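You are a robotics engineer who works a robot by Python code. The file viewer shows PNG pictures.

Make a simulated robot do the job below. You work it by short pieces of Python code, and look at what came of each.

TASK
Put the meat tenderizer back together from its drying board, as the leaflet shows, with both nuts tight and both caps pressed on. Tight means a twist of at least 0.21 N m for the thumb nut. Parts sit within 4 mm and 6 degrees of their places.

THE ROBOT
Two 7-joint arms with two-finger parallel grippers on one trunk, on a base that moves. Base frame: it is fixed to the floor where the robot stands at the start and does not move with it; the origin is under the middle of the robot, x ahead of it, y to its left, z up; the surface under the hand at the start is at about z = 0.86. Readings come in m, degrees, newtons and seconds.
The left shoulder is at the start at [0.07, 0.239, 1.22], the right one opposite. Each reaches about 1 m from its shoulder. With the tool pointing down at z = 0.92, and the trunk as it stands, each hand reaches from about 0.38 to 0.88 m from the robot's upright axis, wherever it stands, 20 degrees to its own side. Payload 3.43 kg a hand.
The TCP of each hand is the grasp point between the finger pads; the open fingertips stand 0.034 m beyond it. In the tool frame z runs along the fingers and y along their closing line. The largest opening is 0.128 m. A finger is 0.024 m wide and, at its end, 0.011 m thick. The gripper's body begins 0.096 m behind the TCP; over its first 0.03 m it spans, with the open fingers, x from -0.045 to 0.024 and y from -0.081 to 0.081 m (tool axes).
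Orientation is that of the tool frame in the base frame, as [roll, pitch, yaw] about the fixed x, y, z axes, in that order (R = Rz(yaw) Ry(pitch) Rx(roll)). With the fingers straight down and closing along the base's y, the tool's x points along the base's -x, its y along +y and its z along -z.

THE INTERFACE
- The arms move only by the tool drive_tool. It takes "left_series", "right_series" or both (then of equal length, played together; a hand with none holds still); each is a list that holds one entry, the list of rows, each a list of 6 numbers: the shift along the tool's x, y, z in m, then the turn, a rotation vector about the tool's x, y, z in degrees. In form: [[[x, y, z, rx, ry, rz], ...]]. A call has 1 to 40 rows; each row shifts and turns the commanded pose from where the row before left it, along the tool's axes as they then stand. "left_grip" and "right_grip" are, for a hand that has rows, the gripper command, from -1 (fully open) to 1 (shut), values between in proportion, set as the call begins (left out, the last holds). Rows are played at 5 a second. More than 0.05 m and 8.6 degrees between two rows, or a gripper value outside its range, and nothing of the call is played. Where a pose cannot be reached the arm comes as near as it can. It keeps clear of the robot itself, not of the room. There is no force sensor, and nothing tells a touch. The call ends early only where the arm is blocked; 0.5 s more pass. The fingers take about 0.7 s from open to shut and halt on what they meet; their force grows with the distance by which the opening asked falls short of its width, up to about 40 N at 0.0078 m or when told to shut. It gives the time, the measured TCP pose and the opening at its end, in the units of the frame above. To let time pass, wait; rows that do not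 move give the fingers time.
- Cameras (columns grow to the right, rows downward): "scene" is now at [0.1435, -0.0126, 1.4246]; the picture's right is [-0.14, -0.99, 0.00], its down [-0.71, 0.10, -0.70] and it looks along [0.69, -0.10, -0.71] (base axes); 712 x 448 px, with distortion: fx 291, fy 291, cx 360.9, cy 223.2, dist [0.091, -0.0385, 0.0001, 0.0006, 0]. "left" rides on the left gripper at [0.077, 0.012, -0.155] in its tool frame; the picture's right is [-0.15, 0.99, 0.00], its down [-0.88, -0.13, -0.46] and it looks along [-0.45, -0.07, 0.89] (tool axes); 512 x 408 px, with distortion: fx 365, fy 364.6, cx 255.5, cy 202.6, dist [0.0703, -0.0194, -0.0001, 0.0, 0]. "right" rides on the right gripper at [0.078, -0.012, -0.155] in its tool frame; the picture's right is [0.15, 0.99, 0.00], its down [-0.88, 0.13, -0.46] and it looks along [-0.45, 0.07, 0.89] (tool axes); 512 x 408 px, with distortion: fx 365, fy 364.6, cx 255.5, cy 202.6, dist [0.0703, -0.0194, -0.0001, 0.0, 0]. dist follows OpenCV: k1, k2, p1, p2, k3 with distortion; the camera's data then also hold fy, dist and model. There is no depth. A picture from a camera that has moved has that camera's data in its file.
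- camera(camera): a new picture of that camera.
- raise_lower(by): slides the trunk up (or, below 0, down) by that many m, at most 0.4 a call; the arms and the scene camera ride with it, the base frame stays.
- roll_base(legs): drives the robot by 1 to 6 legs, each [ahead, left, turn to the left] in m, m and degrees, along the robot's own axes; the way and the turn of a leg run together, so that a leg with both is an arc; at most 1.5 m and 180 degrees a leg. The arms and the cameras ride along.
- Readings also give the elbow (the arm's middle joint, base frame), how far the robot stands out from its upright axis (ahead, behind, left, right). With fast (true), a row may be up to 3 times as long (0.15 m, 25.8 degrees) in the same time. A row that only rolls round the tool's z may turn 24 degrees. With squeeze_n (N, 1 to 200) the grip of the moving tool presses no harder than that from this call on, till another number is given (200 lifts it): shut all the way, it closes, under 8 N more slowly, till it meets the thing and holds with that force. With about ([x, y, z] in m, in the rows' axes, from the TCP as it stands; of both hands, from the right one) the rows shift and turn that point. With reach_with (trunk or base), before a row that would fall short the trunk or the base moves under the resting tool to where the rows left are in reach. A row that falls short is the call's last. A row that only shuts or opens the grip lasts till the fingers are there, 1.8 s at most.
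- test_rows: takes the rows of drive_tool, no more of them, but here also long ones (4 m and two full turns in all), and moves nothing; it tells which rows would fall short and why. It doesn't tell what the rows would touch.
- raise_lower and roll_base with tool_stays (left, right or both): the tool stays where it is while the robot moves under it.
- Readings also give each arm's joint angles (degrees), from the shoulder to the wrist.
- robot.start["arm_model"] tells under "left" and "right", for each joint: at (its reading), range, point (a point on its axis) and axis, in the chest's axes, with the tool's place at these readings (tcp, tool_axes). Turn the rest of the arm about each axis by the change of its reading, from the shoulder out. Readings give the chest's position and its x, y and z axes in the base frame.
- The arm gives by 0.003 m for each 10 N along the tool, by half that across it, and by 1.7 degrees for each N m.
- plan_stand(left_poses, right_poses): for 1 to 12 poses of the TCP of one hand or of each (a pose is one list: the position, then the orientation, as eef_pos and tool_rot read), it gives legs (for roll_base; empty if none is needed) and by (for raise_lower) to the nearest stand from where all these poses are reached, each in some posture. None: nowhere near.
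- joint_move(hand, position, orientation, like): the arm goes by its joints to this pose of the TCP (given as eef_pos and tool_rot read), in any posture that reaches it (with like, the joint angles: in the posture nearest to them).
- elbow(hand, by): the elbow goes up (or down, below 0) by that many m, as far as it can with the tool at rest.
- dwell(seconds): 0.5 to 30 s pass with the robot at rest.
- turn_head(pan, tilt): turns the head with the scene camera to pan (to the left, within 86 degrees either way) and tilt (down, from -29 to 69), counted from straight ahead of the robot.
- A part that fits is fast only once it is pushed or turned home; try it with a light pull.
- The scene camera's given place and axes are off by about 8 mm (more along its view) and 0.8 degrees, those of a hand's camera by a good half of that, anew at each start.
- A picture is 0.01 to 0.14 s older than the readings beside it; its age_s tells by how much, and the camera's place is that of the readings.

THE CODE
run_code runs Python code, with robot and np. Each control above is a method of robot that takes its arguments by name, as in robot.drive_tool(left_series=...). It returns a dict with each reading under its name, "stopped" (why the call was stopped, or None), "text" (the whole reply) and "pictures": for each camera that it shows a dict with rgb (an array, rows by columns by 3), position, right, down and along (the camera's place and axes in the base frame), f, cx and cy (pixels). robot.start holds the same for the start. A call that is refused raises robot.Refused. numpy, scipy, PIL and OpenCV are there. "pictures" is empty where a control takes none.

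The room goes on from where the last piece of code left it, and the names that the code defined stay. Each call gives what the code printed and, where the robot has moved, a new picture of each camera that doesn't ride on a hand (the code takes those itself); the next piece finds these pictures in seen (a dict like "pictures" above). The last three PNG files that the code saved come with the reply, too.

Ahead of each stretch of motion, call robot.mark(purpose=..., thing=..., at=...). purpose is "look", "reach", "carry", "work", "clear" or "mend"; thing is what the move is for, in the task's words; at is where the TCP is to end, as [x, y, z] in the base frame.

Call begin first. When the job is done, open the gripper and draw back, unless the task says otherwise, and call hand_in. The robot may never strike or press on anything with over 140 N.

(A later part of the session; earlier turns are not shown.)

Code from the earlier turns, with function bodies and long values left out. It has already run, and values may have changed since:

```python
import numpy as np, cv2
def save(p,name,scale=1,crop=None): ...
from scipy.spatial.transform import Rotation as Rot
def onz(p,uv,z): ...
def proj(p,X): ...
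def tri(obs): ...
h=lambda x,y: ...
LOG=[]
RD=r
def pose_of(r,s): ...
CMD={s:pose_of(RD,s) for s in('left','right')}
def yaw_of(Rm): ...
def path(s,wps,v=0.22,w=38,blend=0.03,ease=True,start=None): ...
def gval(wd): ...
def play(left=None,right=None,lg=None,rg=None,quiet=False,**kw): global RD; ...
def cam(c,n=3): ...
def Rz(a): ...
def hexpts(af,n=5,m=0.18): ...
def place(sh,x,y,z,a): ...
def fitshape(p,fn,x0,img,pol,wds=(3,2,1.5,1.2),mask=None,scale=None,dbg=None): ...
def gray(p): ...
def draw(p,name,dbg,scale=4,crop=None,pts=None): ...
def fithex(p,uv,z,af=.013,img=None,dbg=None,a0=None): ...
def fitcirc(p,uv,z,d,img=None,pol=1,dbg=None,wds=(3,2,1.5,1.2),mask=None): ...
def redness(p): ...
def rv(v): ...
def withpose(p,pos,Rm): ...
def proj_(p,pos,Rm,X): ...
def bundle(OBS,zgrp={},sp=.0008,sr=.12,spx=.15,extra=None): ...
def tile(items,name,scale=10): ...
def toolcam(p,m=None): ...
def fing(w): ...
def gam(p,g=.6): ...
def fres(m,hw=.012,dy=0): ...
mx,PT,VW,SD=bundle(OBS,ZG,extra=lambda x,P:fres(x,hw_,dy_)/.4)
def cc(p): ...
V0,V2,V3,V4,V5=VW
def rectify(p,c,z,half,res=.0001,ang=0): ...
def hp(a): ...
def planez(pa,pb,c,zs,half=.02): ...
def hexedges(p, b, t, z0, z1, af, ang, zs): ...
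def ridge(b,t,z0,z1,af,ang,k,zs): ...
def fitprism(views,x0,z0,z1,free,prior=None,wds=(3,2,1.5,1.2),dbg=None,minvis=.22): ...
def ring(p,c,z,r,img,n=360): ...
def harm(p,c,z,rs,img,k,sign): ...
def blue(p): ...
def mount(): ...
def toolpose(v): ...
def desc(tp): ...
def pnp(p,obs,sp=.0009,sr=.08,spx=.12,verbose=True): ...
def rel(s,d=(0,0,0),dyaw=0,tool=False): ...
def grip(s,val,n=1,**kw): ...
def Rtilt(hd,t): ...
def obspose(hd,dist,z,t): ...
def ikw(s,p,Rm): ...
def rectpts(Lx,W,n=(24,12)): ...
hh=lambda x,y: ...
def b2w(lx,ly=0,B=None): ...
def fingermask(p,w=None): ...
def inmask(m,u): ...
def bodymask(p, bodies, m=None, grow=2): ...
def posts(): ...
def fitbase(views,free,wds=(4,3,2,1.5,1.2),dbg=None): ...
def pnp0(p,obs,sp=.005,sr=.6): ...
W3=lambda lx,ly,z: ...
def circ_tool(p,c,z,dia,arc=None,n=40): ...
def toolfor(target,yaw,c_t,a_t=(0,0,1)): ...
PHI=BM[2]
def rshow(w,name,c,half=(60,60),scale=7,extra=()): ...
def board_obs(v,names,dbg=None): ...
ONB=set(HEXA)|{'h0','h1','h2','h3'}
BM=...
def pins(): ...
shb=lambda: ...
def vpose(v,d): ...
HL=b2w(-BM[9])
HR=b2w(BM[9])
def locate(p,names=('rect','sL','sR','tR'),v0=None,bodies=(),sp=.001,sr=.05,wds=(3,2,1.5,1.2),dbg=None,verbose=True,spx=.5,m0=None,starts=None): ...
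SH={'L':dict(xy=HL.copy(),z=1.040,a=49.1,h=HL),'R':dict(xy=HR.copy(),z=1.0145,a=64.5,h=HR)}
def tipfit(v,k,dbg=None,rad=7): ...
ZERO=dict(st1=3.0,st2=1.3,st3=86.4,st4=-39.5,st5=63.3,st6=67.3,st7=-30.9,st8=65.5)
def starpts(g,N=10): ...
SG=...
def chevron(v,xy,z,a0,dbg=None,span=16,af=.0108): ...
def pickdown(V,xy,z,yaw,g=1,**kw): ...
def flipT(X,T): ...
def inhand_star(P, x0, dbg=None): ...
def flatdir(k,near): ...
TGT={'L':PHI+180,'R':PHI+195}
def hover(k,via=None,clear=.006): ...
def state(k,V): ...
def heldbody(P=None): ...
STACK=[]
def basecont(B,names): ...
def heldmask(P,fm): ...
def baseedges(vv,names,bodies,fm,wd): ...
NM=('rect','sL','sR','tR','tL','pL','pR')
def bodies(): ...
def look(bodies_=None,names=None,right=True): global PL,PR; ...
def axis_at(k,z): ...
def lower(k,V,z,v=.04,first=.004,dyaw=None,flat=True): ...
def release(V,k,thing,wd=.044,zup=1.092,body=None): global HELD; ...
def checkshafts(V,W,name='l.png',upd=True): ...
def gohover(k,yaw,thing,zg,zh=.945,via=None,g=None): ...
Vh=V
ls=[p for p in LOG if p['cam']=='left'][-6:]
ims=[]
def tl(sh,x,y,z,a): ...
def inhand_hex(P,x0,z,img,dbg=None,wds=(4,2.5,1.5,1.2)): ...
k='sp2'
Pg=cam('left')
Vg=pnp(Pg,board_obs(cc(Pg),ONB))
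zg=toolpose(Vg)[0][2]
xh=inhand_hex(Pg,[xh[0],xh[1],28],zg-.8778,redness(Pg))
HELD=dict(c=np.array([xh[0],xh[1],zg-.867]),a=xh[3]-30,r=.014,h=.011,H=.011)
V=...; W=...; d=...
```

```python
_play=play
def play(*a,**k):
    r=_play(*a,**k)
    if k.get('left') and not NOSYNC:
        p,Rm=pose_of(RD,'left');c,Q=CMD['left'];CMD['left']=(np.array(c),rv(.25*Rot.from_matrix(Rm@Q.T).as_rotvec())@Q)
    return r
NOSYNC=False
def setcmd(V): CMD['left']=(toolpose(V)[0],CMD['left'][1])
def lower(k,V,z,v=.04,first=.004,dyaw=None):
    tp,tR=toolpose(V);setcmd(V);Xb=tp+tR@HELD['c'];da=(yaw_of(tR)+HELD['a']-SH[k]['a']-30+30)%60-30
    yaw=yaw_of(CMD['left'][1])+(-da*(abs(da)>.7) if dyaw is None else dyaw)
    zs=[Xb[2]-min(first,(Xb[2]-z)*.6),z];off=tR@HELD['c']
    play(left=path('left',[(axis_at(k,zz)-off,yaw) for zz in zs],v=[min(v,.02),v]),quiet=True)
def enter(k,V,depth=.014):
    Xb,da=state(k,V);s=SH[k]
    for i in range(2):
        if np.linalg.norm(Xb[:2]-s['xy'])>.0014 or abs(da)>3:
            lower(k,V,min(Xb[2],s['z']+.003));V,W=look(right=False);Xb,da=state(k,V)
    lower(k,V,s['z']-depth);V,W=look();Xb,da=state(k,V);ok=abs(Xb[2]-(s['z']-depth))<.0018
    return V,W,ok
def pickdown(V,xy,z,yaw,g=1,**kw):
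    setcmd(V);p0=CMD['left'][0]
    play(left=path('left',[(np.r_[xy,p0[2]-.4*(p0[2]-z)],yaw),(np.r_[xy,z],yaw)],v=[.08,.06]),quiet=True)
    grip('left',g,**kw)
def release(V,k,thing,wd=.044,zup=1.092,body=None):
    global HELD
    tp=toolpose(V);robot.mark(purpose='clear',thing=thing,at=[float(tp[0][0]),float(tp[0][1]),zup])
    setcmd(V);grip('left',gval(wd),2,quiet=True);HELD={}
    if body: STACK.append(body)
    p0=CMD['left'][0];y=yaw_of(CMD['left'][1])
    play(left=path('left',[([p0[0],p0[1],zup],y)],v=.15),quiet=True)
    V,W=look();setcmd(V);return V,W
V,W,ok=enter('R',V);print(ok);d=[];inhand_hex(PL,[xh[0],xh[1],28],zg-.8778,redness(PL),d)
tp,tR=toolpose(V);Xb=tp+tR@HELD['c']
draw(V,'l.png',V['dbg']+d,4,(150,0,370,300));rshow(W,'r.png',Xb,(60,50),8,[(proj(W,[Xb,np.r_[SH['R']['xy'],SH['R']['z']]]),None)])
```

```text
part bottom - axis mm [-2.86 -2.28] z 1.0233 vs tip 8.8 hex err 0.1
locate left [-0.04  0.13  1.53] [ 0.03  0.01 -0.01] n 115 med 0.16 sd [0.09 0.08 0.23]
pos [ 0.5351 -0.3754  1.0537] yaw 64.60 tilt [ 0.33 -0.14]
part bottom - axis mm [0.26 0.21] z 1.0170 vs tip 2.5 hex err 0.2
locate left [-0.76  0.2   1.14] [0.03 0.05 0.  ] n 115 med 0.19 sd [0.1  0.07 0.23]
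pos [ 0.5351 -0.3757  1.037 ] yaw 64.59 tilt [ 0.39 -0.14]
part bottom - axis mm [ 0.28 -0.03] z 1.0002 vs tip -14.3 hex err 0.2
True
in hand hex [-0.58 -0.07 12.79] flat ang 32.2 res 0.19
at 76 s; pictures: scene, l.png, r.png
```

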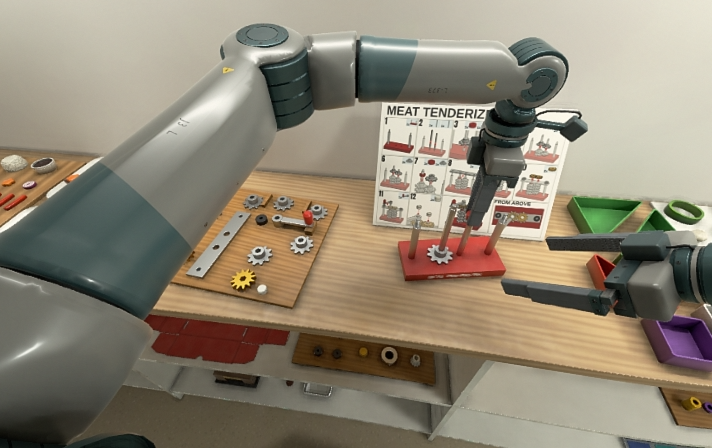

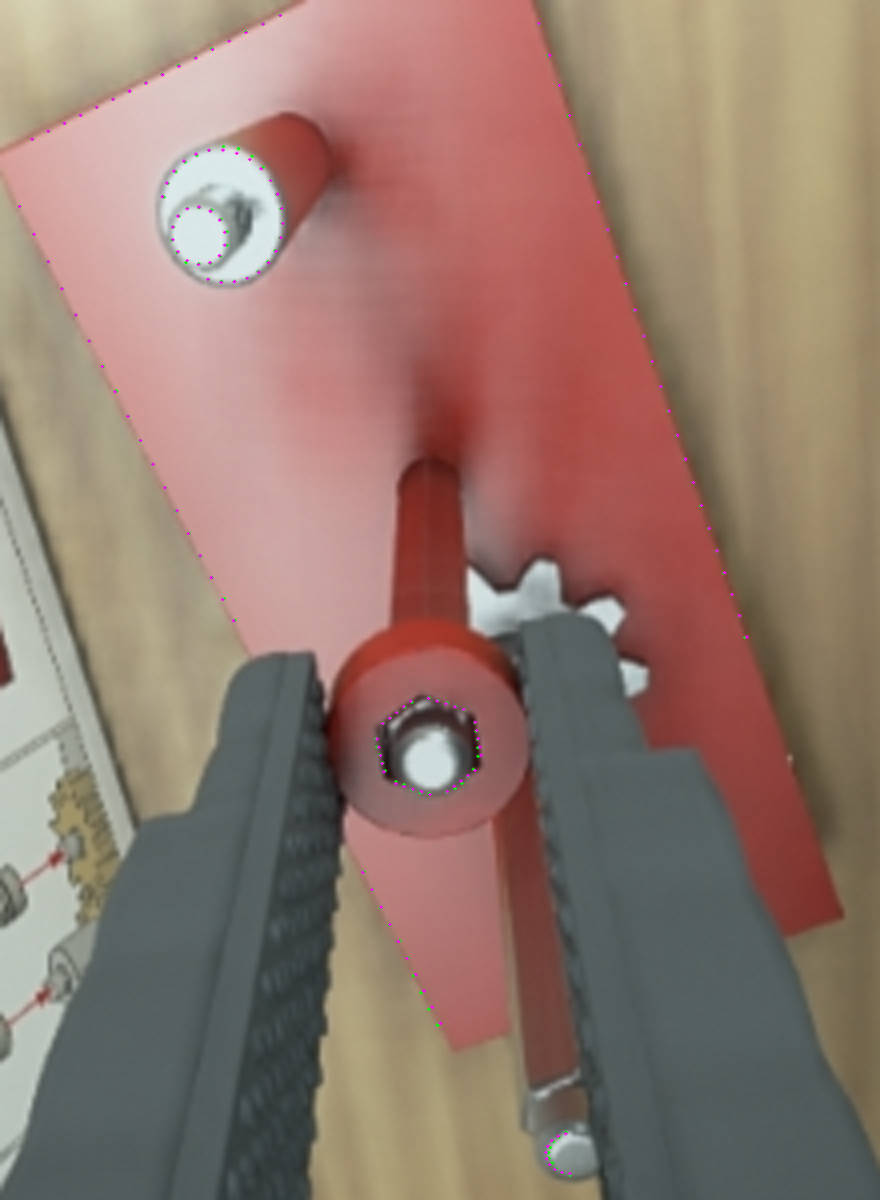

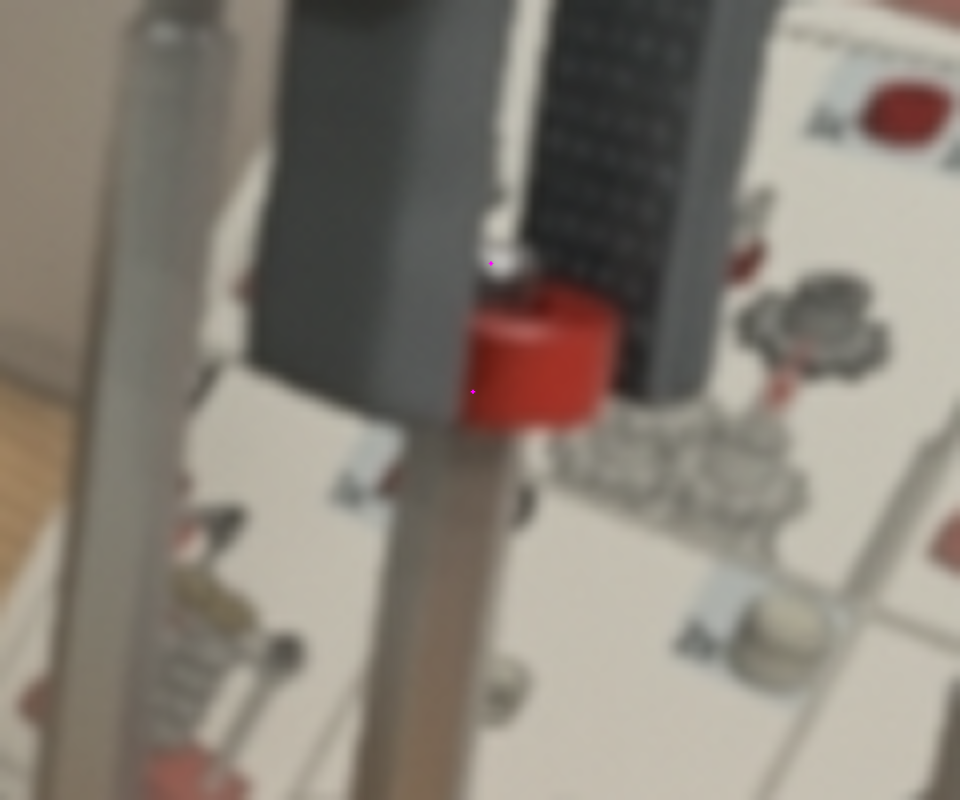

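```python
lower('R',V,.9495-HELD['c'][2],v=.08)
V,W=look(right=False);Xb,da=state('R',V)
V,W=release(V,'R','red spacer',body=(HR,.884,HR,.895,.015));SH['R']['top']=.895
def hextop(V,name=None):
    ims=[]
    for k in 'LR':
        s=SH[k];a=rectify(V,s['xy'],s['z']-.008,.012,.00006).clip(0,255).astype(np.uint8).copy()
        for j in range(6):
            t=np.radians(s['a']+60*j);cv2.circle(a,(int(200+6.9/.06*np.cos(t)),int(200-6.9/.06*np.sin(t))),2,(255,0,255),-1)
        ims.append(a)
    return np.vstack(ims)
def summary(V,W,name='l.png'):
    a=draw(V,None,V['dbg'],3,(150,0,370,268));b=rshow(W,None,np.r_[BM[:2],.96],(90,100),4);c=hextop(V)
    H=max(x.shape[0] for x in(a,b,c));save(np.hstack([np.pad(x,((0,H-x.shape[0]),(0,4),(0,0))) for x in(a,b,c)]),name)
summary(V,W)
print('knob',tri([(V3,h(349,296)),(V0,h(268,551))]))
print('div1',onz(V3,h(397,368),.877),onz(V3,h(370,435),.877),'div2',onz(V3,h(574,440),.877),onz(V3,h(541,503),.877))
print('block',onz(V3,h(357,232),.88),onz(V3,h(391,245),.88))
```

```text
locate left [ 0.54  0.04 -0.38] [ 0.08  0.01 -0.02] n 89 med 0.18 sd [0.05 0.03 0.13]
pos [ 0.5346 -0.3757  0.9483] yaw 64.46 tilt [-0.24  0.03]
part bottom - axis mm [-0.6  0.2] z 0.9115 vs tip -103.0 hex err 0.0
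locate left [0.33 0.32 0.32] [-0.01 -0.01  0.06] n 187 med 0.17 sd [0.09 0.11 0.18]
pos [ 0.5349 -0.3758  1.0933] yaw 64.51 tilt [-0.15  0.09]
knob (array([ 0.7196, -0.0522,  0.9222]), [array([0.7, 0.4]), array([-0.5, -0.2])])
div1 [ 0.78   -0.0428  0.877 ] [ 0.8247 -0.0656  0.877 ] div2 [0.8363 0.0618 0.877 ] [0.883  0.0391 0.877 ]
block [ 0.6975 -0.0529  0.88  ] [ 0.7055 -0.0357  0.88  ]
at 81 s; pictures: scene, l.png
```

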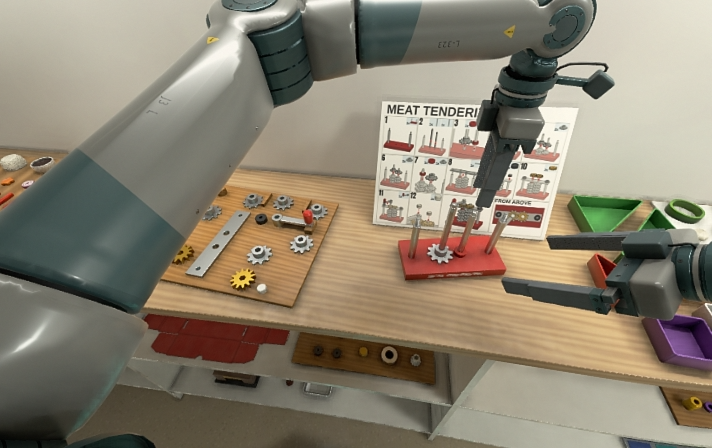

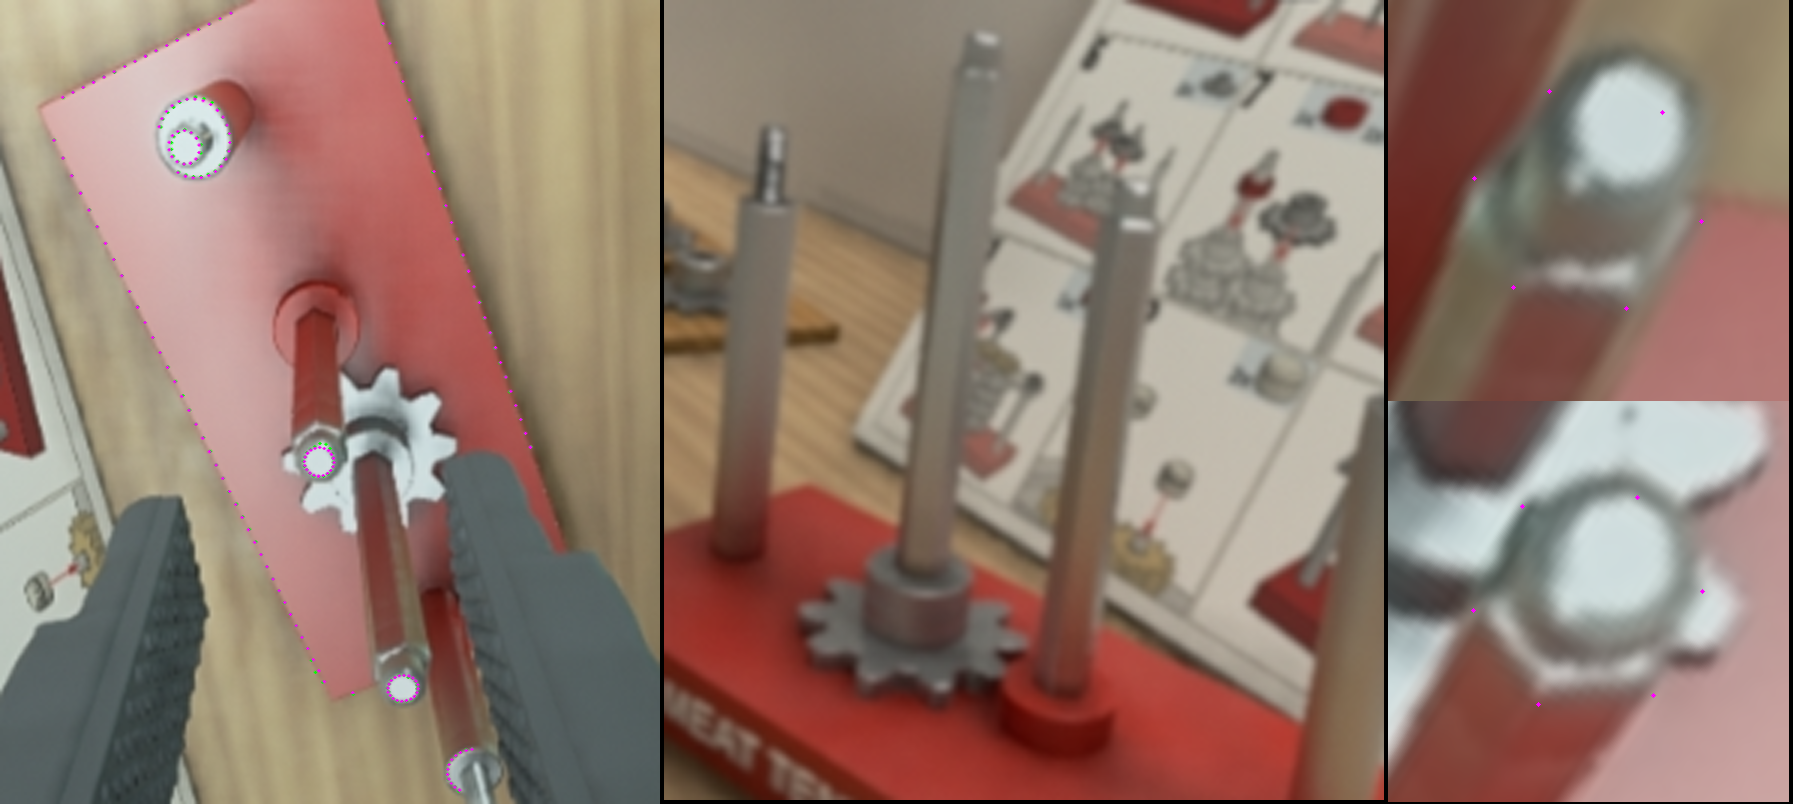

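```python
def stackstar(V,k,z,a0,dbg=None,hide=()):
    s=SH[k];m=bodymask(V,shb()+[(s['h'],z,s['h'],z+.0165,.0137)]+list(hide),fingermask(V),1)
    r=fitshape(V,lambda x:place(starpts(SG),x[0],x[1],x[3],x[2]),[*s['h'],a0,z],blue(V),-1,mask=lambda X,e:~inmask(m,e),dbg=dbg,scale=[1e-3,1e-3,3,1e-3],wds=(3,2,1.5,1.2))
    print('star on',k,'off',((r[0][:2]-s['h'])*1e3).round(1),'ang %.1f z %.4f res %.2f n %.2f'%(r[0][2],r[0][3],r[1],r[2]));return r[0]
stackstar(V,'L',.8897,79.4)
SH['L']['a']=51
def getstar(k,side,pyaw):
    global HELD,Pg
    Vh=gohover(k,pyaw,'star blade',.909,g=gval(.040))
    fm=fingermask(Vh);r=fitshape(Vh,lambda x:place(starpts(SG),x[0],x[1],.8729,x[2]),[*PT[k][:2],ZERO[k]],blue(Vh),-1,mask=lambda X,e:~inmask(fm,e),scale=[1e-3,1e-3,3])
    print('on board',r,(r[0][:2]-PT[k][:2])*1e3)
    assert np.linalg.norm(r[0][:2]-PT[k][:2])<.0015
    pickdown(Vh,PT[k][:2],.909,pyaw);ONB.discard(k)
    assert .023<RD['left_gripper_width']<.028
    Pg=cam('left');d=[];xs,xh=inhand_star(Pg,[0,0,.0365,r[0][2]-pyaw],d);Pg['dbg']=d
    o=board_obs(cc(Pg),ONB);zg=toolpose(pnp(Pg,o) if len(o)>1 else cc(Pg))[0][2];zd=np.mean([xs[2]-.0004,zg-.8729]) if len(o)>1 else xs[2]-.0004;print('disc z',xs[2],zg-.8729)
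    xh=inhand_hex(Pg,[xh[0],xh[1],xs[3]],zd-.0164,gray(Pg),wds=(2,1.5,1.2))
    HELD=dict(c=np.array([xh[0],xh[1],zd+.006]),a=xs[3],zd=zd,xh=xh)
    robot.mark(purpose='carry',thing='star blade',at=[float(SH[side]['h'][0]),float(SH[side]['h'][1]),float(max(.948,SH[side]['top']+.043))])
    hover(side,via=[rel('left',(0,0,.055))])
def viewheld(V,W,side,name='l.png',extra=()):
    tp,tR=toolpose(V);Xb=tp+tR@HELD['c'];a=draw(V,None,V['dbg']+list(extra),3,(150,0,370,290));b=rshow(W,None,Xb,(65,62),7,[(proj(W,[Xb,np.r_[SH[side]['xy'],SH[side]['z']]]),None)])
    H=max(x.shape[0] for x in(a,b));save(np.hstack([np.pad(x,((0,H-x.shape[0]),(0,4),(0,0))) for x in(a,b)]),name)
getstar('st6','R',52)
V,W=look();Xb,da=state('R',V);viewheld(V,W,'R');draw(Pg,'s.png',Pg['dbg'],4,(170,90,350,260))
```

```text
star on L off [ 0.  -0.2] ang 79.7 z 0.8912 res 0.06 n 0.28
['st5', 'st6', 'g2']
pnp [ 0.08 -0.95 -1.14] [ 0.05  0.09 -0.02] res [0.1  0.1  0.04]
pos [ 0.6707 -0.0232  0.9419] yaw 51.92 tilt [-0.19 -0.24]
on board (array([ 0.6693, -0.0245, 67.292 ]), 0.14420577837325405, np.float64(0.7888888888888889)) [-0.065  -0.0724]
left t 86.3 pos [ 0.6694 -0.0246  0.9102] yaw 52.0 err mm [ 0.  -0.2  1.2] deg [-0.13  0.2  -0.  ] w 0.025 q [88.9, 52.8, -100.2, 112.0, -94.8, 79.7, -38.1] chz 1.2207 stop None
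in hand: disc [-0.61 -0.12 36.06] ang 15.2 res 0.14 n 0.44 | hex [-0.56 -0.08 12.57] ang 15.6 res 0.07
disc z 0.03606099902748867 0.036544044678243015
in hand hex [-0.37 -0.06 12.54] flat ang 15.6 res 0.07
left t 91.0 pos [ 0.5333 -0.3769  1.064 ] yaw 79.0 err mm [-2.1 -1.6  1.8] deg [ 0.02  0.1  -0.28] w 0.025 q [101.2, 4.3, -93.7, 80.1, -78.7, 89.0, 4.6] chz 1.2205 stop None
locate left [-0.91 -1.04  0.71] [0.01 0.04 0.02] n 138 med 0.17 sd [0.08 0.09 0.18]
pos [ 0.5333 -0.3772  1.0656] yaw 79.02 tilt [-0.05 -0.03]
part bottom - axis mm [-2.11 -1.94] z 1.0239 vs tip 9.4 hex err -0.3
at 91 s; pictures: scene, l.png, s.png
```

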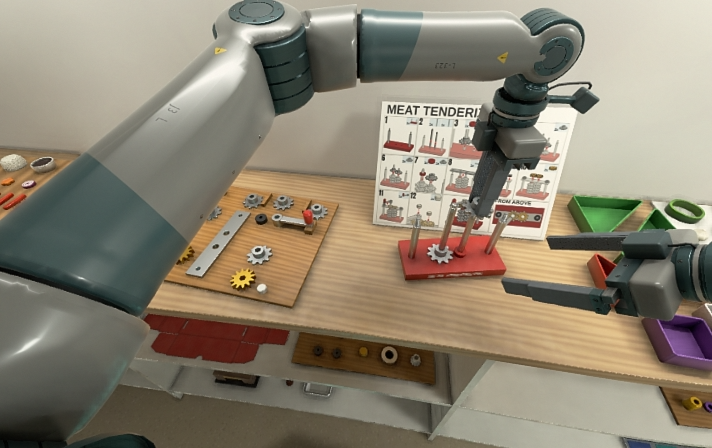

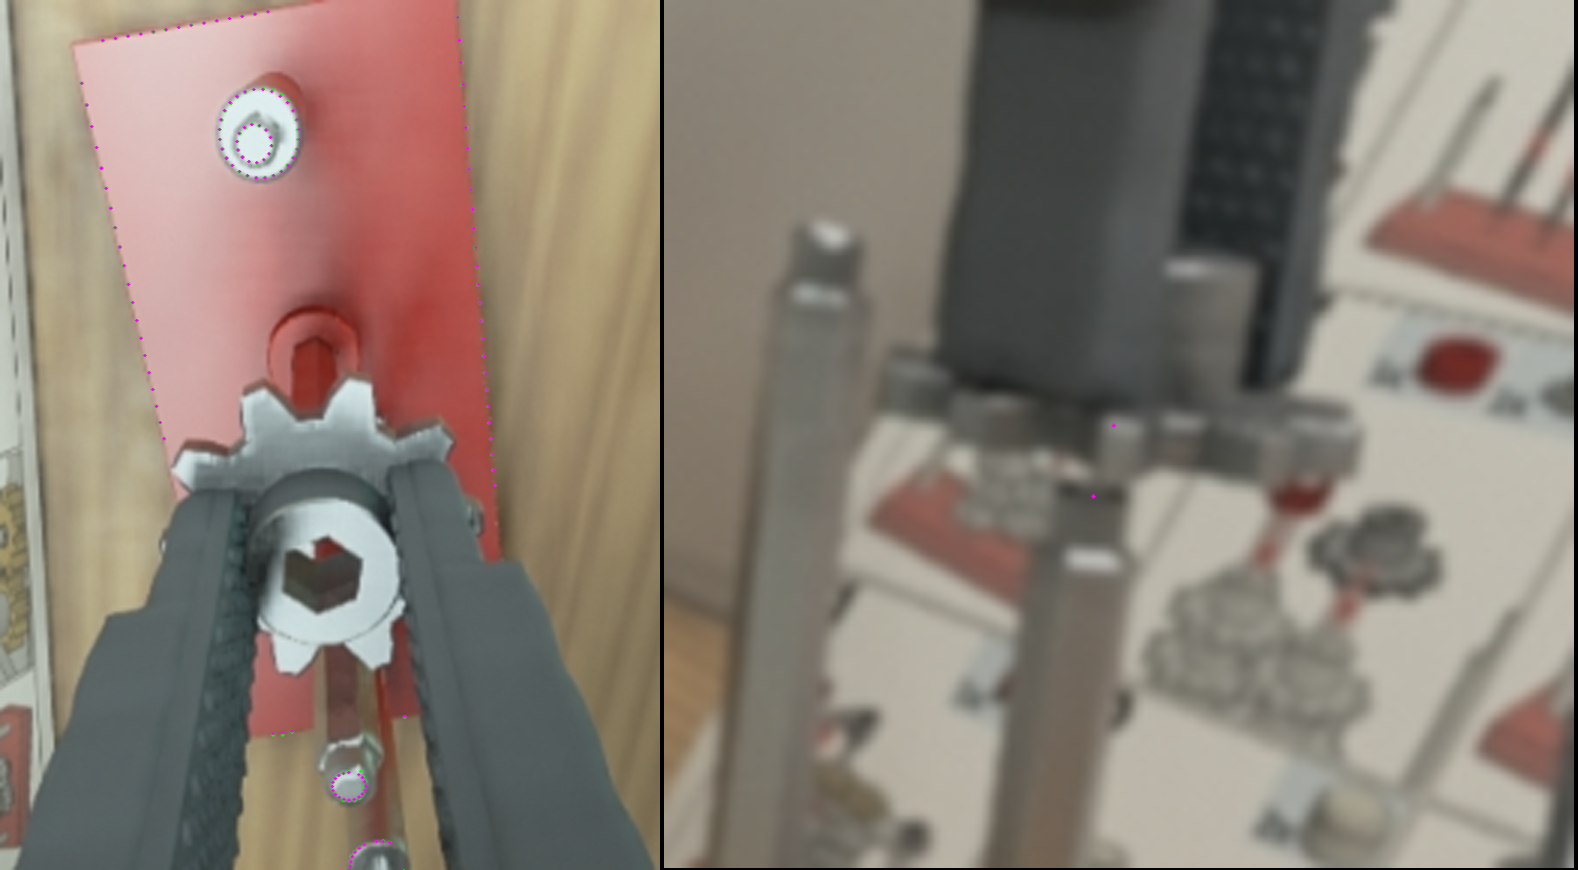

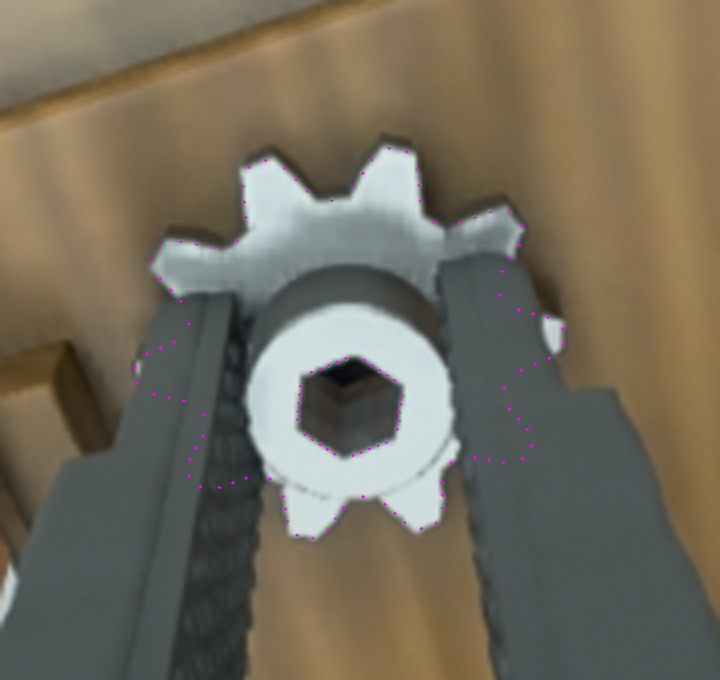

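```python
COMP={'L':np.array([.0008,-.0003,-.003]),'R':np.array([.0022,.002,-.003])}
def hover(k,via=None,clear=.006):
    s=SH[k];yaw=flatdir(k,TGT[k])-HELD['a'] if 'yaw' not in HELD else HELD['yaw'];g=toolfor(np.r_[s['xy'],s['z']+clear]+COMP[k],yaw,HELD['c']);p0=CMD['left'][0]
    zs=1.040+.016+HELD['c'][2];y0=yaw_of(CMD['left'][1]);mid=np.r_[HL+[.02,.11],zs]
    f=np.linalg.norm(mid-p0)/(np.linalg.norm(mid-p0)+.06)
    w=[(mid,y0+f*(yaw-y0)),(np.r_[g[0][:2],zs-.003],yaw),g]
    play(left=path('left',(via or [])+w,v=[.2]*len(via or [])+[.22,.16,.06]),quiet=True)
def putstar(side,V,H=.022,r=.030,thing='star blade',zmin=.9495):
    s=SH[side];V,W,ok=enter(side,V)
    if thing=='star blade':
        xh=inhand_hex(PL,[*HELD['c'][:2],HELD['a']],HELD['zd']-.0164,gray(PL),wds=(2,1.5,1.2));ok&=np.linalg.norm(xh[:2]-HELD['c'][:2])<.0006
    viewheld(V,W,side,'s.png')
    if not ok: print('NOT ENTERED');return V,W,False
    lower(side,V,max(zmin-HELD['c'][2],s['top']+.0015),v=.08)
    V,W=look(right=False);state(side,V)
    V,W=release(V,side,thing,wd=.040,body=(s['h'],s['top'],s['h'],s['top']+H,r));z=s['top']+.006;s['top']+=H
    if thing=='star blade': stackstar(V,side,z,flatdir(side,TGT[side]))
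    summary(V,W);return V,W,True
V,W,ok=putstar('R',V)
```

```text
part bottom - axis mm [-2.11 -1.94] z 1.0239 vs tip 9.4 hex err -0.3
locate left [ 0.53 -0.33  1.88] [-0.01  0.01  0.03] n 127 med 0.18 sd [0.08 0.08 0.19]
pos [ 0.5353 -0.3749  1.0577] yaw 79.02 tilt [-0.1  0. ]
part bottom - axis mm [-0.13  0.44] z 1.0161 vs tip 1.6 hex err -0.3
locate left [-0.   -0.99  1.68] [-0.02  0.02  0.03] n 117 med 0.19 sd [0.07 0.07 0.17]
pos [ 0.5356 -0.3751  1.0421] yaw 79.01 tilt [-0.1   0.01]
part bottom - axis mm [0.17 0.26] z 1.0004 vs tip -14.1 hex err -0.3
in hand hex [-0.28 -0.04 12.63] flat ang 15.7 res 0.10
locate left [-0.38 -2.13 -0.24] [0.02 0.04 0.  ] n 81 med 0.22 sd [0.06 0.05 0.17]
pos [ 0.536  -0.3766  0.9487] yaw 78.99 tilt [-0.02  0.03]
part bottom - axis mm [ 0.6  -1.09] z 0.9070 vs tip -107.5 hex err -0.3
locate left [ 0.64 -1.16  1.4 ] [-0.01 -0.03  0.04] n 176 med 0.22 sd [0.09 0.1  0.21]
pos [ 0.5359 -0.3749  1.0925] yaw 79.52 tilt [-0.12 -0.02]
star on R off [-0.1 -0.3] ang 94.1 z 0.9014 res 0.12 n 0.80
at 98 s; pictures: scene, s.png, l.png
```

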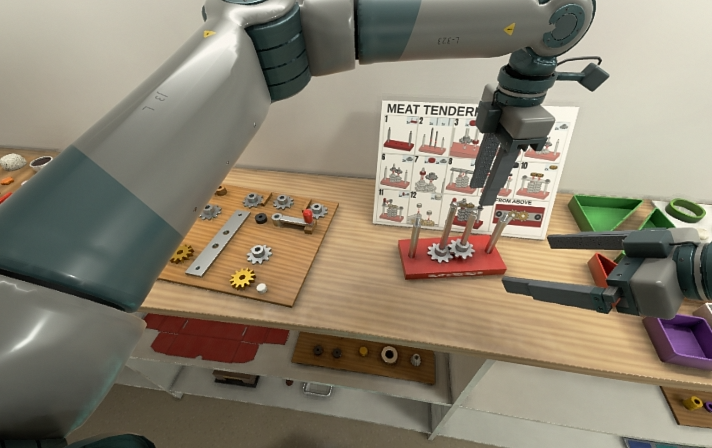

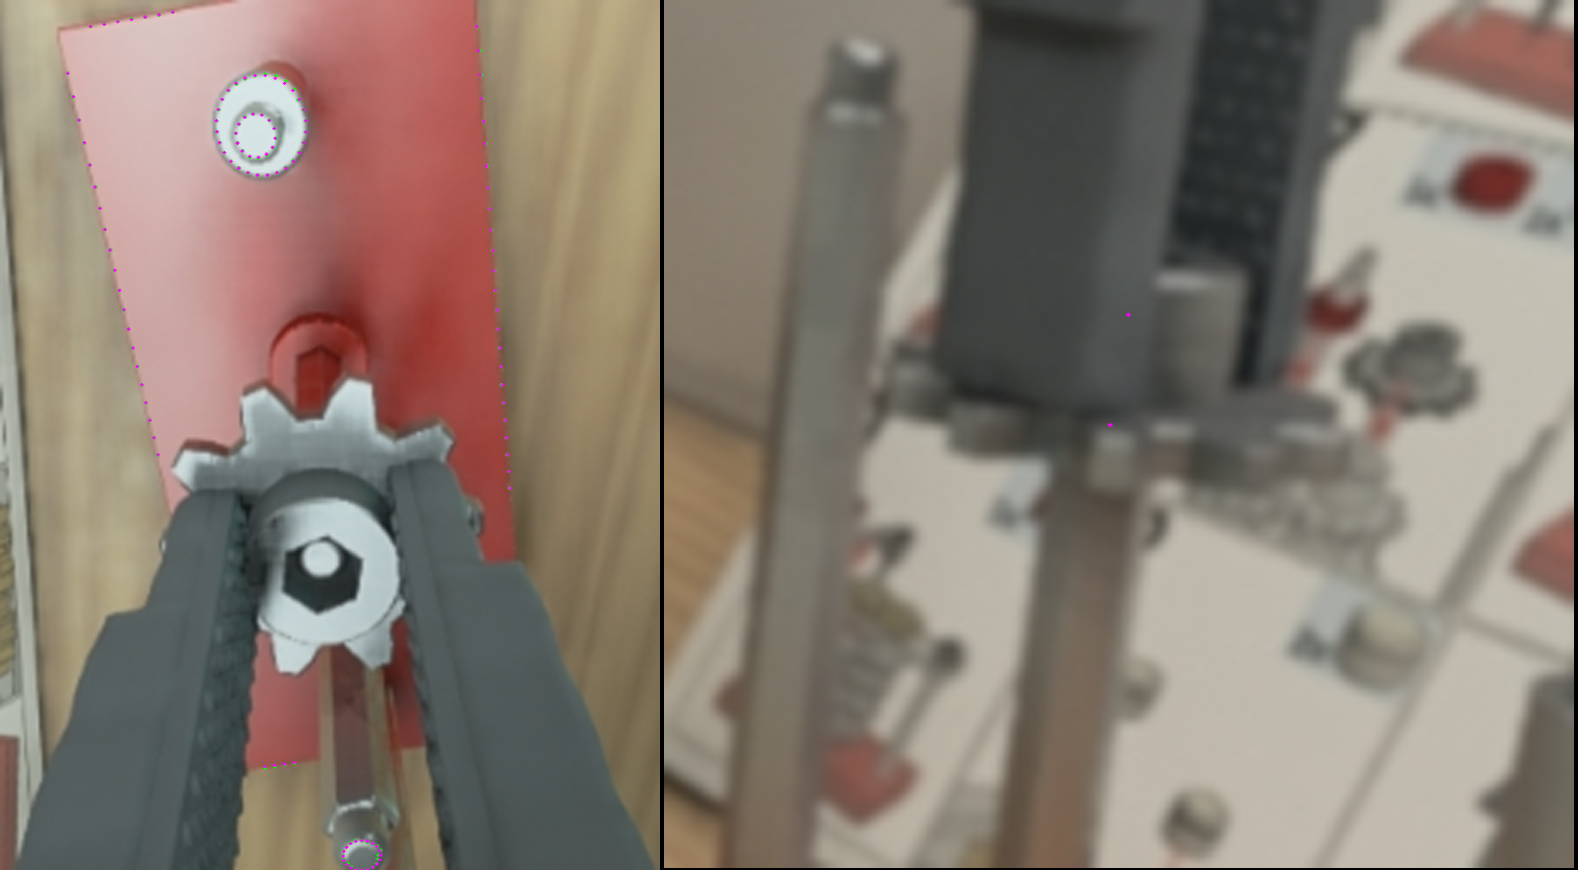

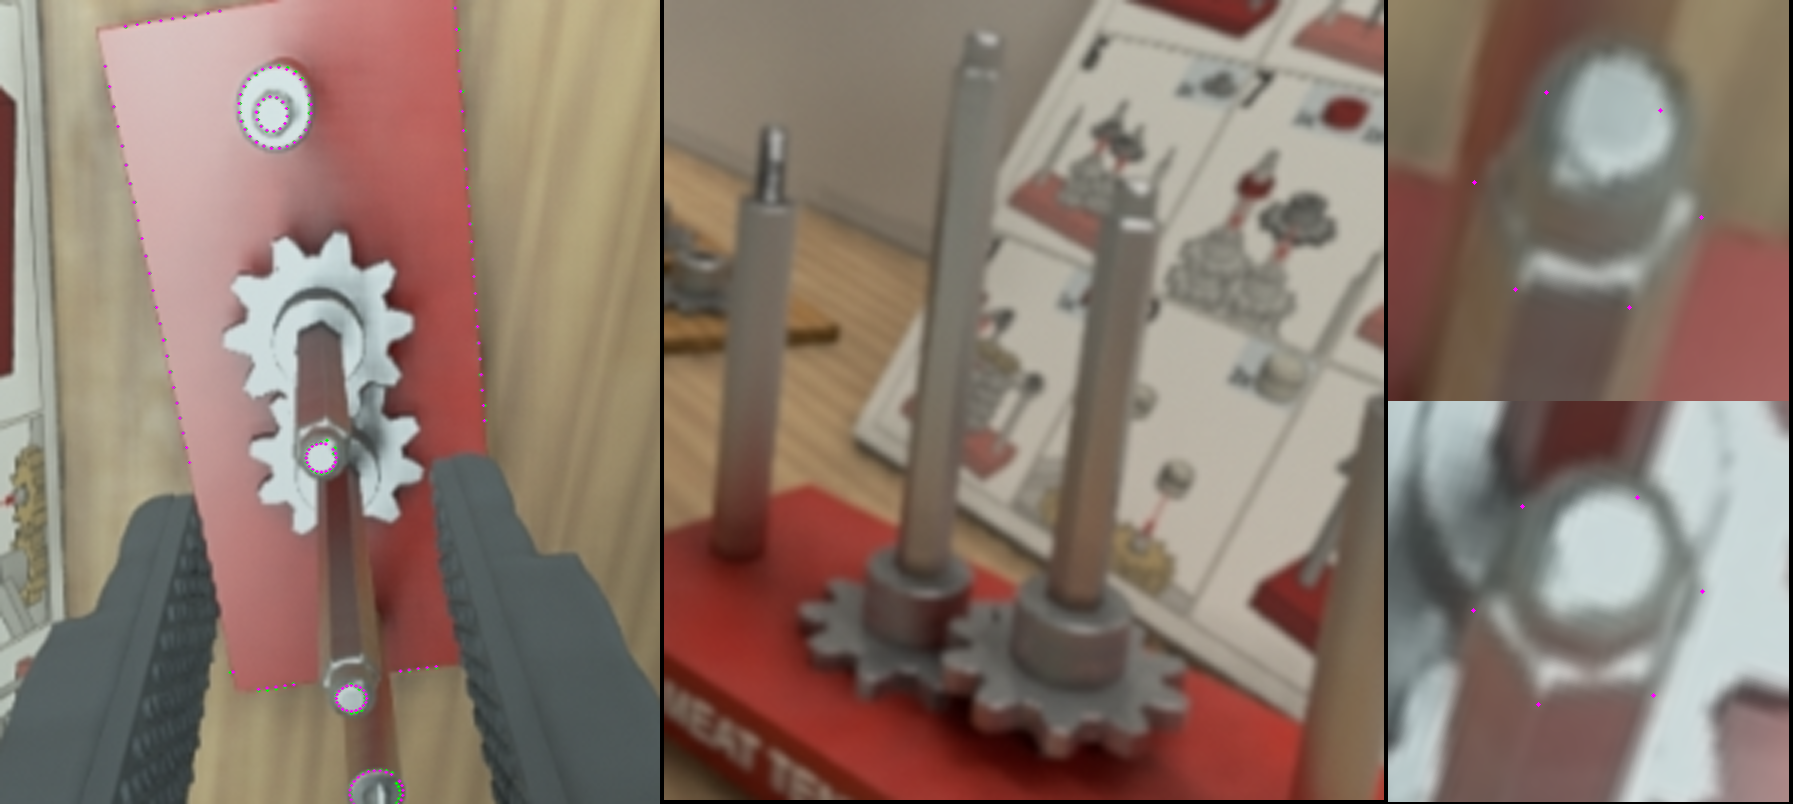

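```python
SH['L']['a']=50.5;SH['R']['a']=64.2
getstar('st5','L',60)
V,W=look();V,W,ok=putstar('L',V)
```

```text
['st5', 'st4']
pnp [ 0.08 -1.4  -0.91] [-0.02  0.01 -0.07] res [0.04 0.06]
pos [ 0.7767 -0.079   0.9432] yaw 60.31 tilt [ 0.07 -0.15]
on board (array([ 0.7747, -0.0791, 63.3597]), 0.1108925860534965, np.float64(0.8111111111111111)) [ 0.0347 -0.0584]
left t 103.9 pos [ 0.7732 -0.0786  0.9103] yaw 59.7 err mm [-1.5  0.4  1.3] deg [ 0.01  0.02 -0.23] w 0.0258 q [87.3, 42.8, -97.2, 86.9, -91.7, 80.6, -45.6] chz 1.2223 stop None
in hand: disc [ 0.06 -0.14 36.24] ang 3.6 res 0.10 n 0.41 | hex [ 0.05 -0.05 12.6 ] ang 4.1 res 0.08
disc z 0.03623769774261371 0.03784105407921701
in hand hex [ 0.23 -0.03 12.57] flat ang 4.1 res 0.08
locate left [-0.6   0.1   0.35] [-0.02 -0.01  0.03] n 88 med 0.24 sd [0.12 0.14 0.4 ]
pos [ 0.5426 -0.3309  1.0861] yaw 76.98 tilt [0.03 0.17]
part bottom - axis mm [-1.24 -0.52] z 1.0443 vs tip 4.3 hex err 0.1
locate left [-1.41  1.34  0.31] [-0.01 -0.01  0.03] n 97 med 0.17 sd [0.1  0.14 0.3 ]
pos [ 0.5446 -0.3308  1.0679] yaw 77.00 tilt [0.1  0.12]
part bottom - axis mm [ 0.79 -0.46] z 1.0261 vs tip -13.9 hex err 0.1
in hand hex [ 0.36 -0.03 12.59] flat ang 3.9 res 0.05
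locate left [-0.03  0.01  0.81] [-0.   -0.    0.02] n 35 med 0.15 sd [0.2  0.98 0.24]
pos [ 0.5443 -0.3288  0.9492] yaw 76.97 tilt [0.04 0.23]
part bottom - axis mm [0.48 1.79] z 0.9074 vs tip -132.6 hex err 0.1
locate left [-0.21  1.92  1.68] [ 0.   -0.03  0.02] n 138 med 0.22 sd [0.1  0.14 0.34]
pos [ 0.5446 -0.3294  1.0929] yaw 76.95 tilt [-0.06  0.08]
star on L off [0.3 0.4] ang 80.7 z 0.9112 res 0.14 n 0.68
at 114 s; pictures: scene, s.png, l.png
```

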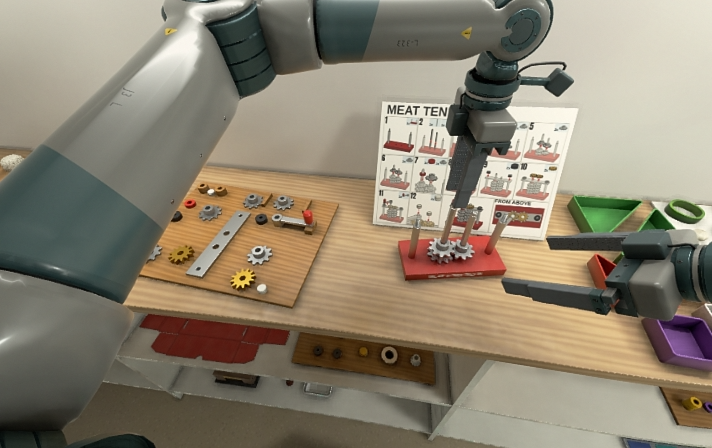

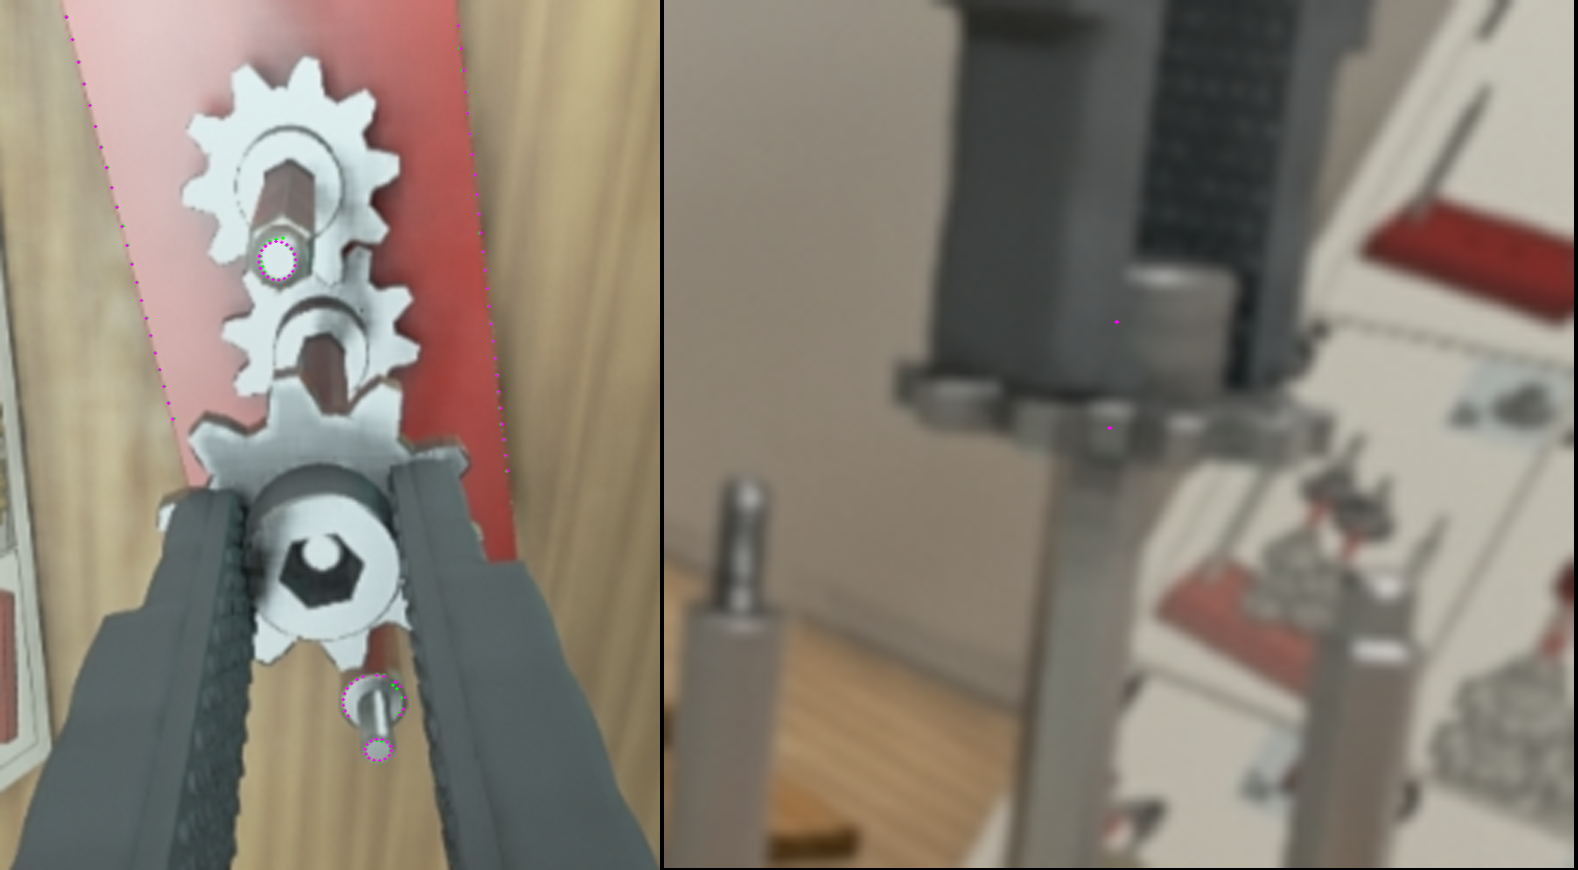

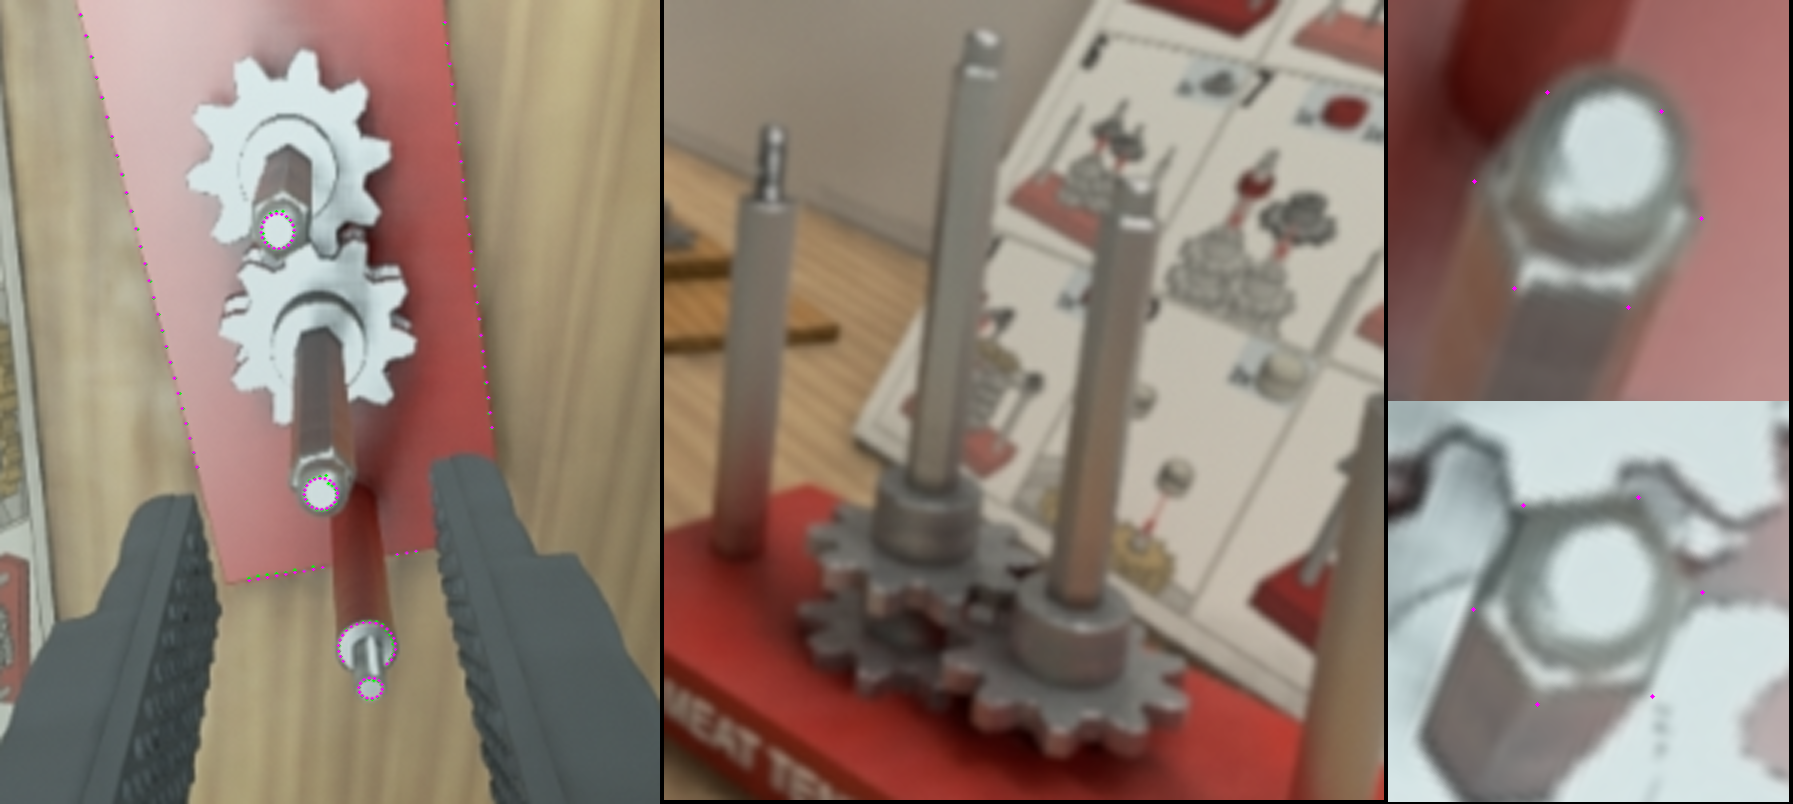

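```python
COMP['L']=np.array([.0016,0,-.002])
getstar('st3','R',68)
V,W=look();V,W,ok=putstar('R',V)
```

```text
['h2', 'st3']
pnp [ 0.56 -1.36 -1.2 ] [ 0.01  0.01 -0.11] res [0.07 0.08]
pos [0.8657 0.0877 0.9408] yaw 68.15 tilt [-0.05  0.12]
on board (array([ 0.8651,  0.0874, 86.2   ]), 0.11657667974632069, np.float64(0.7666666666666667)) [ 0.0656 -0.0044]
left t 120.7 pos [0.8624 0.0882 0.9099] yaw 68.3 err mm [-2.6  0.8  0.9] deg [-0.39  0.16  0.25] w 0.0252 q [87.0, 55.6, -97.2, 76.5, -89.1, 79.8, -60.7] chz 1.2237 stop None
in hand: disc [-0.69 -0.17 36.82] ang 17.8 res 0.13 n 0.46 | hex [-0.74 -0.08 12.67] ang 18.1 res 0.08
disc z 0.03681521278422603 0.03642668762206491
in hand hex [-0.55 -0.05 12.64] flat ang 18.1 res 0.08
locate left [-0.88 -0.83  2.09] [0.01 0.05 0.02] n 138 med 0.19 sd [0.08 0.09 0.17]
pos [ 0.5344 -0.3742  1.0633] yaw 76.29 tilt [ 0.04 -0.15]
part bottom - axis mm [-0.95  1.11] z 1.0209 vs tip 6.4 hex err -0.1
locate left [-1.17 -1.5   1.49] [-0.05 -0.01  0.02] n 128 med 0.2 sd [0.08 0.09 0.19]
pos [ 0.5357 -0.3753  1.0602] yaw 76.30 tilt [-0.01 -0.04]
part bottom - axis mm [0.33 0.1 ] z 1.0178 vs tip 3.3 hex err -0.1
locate left [-0.19 -1.09  1.57] [-0.03  0.05  0.01] n 119 med 0.15 sd [0.07 0.07 0.15]
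pos [ 0.535  -0.3755  1.0428] yaw 76.33 tilt [-0.03  0.05]
part bottom - axis mm [-0.34 -0.01] z 1.0004 vs tip -14.1 hex err -0.0
in hand hex [-0.45 -0.06 12.68] flat ang 18.0 res 0.07
locate left [-1.   -1.68  0.56] [-0.03 -0.01  0.01] n 89 med 0.22 sd [0.06 0.04 0.15]
pos [ 0.5356 -0.3753  0.9593] yaw 76.20 tilt [-0.03  0.13]
part bottom - axis mm [0.24 0.42] z 0.9169 vs tip -97.6 hex err -0.2
locate left [-0.94 -0.56  1.48] [-0.01  0.05  0.03] n 179 med 0.2 sd [0.09 0.11 0.2 ]
pos [ 0.5354 -0.3749  1.0937] yaw 76.34 tilt [-0.02  0.07]
star on R off [0.1 0.7] ang 94.2 z 0.9226 res 0.14 n 0.82
at 132 s; pictures: scene, s.png, l.png
```

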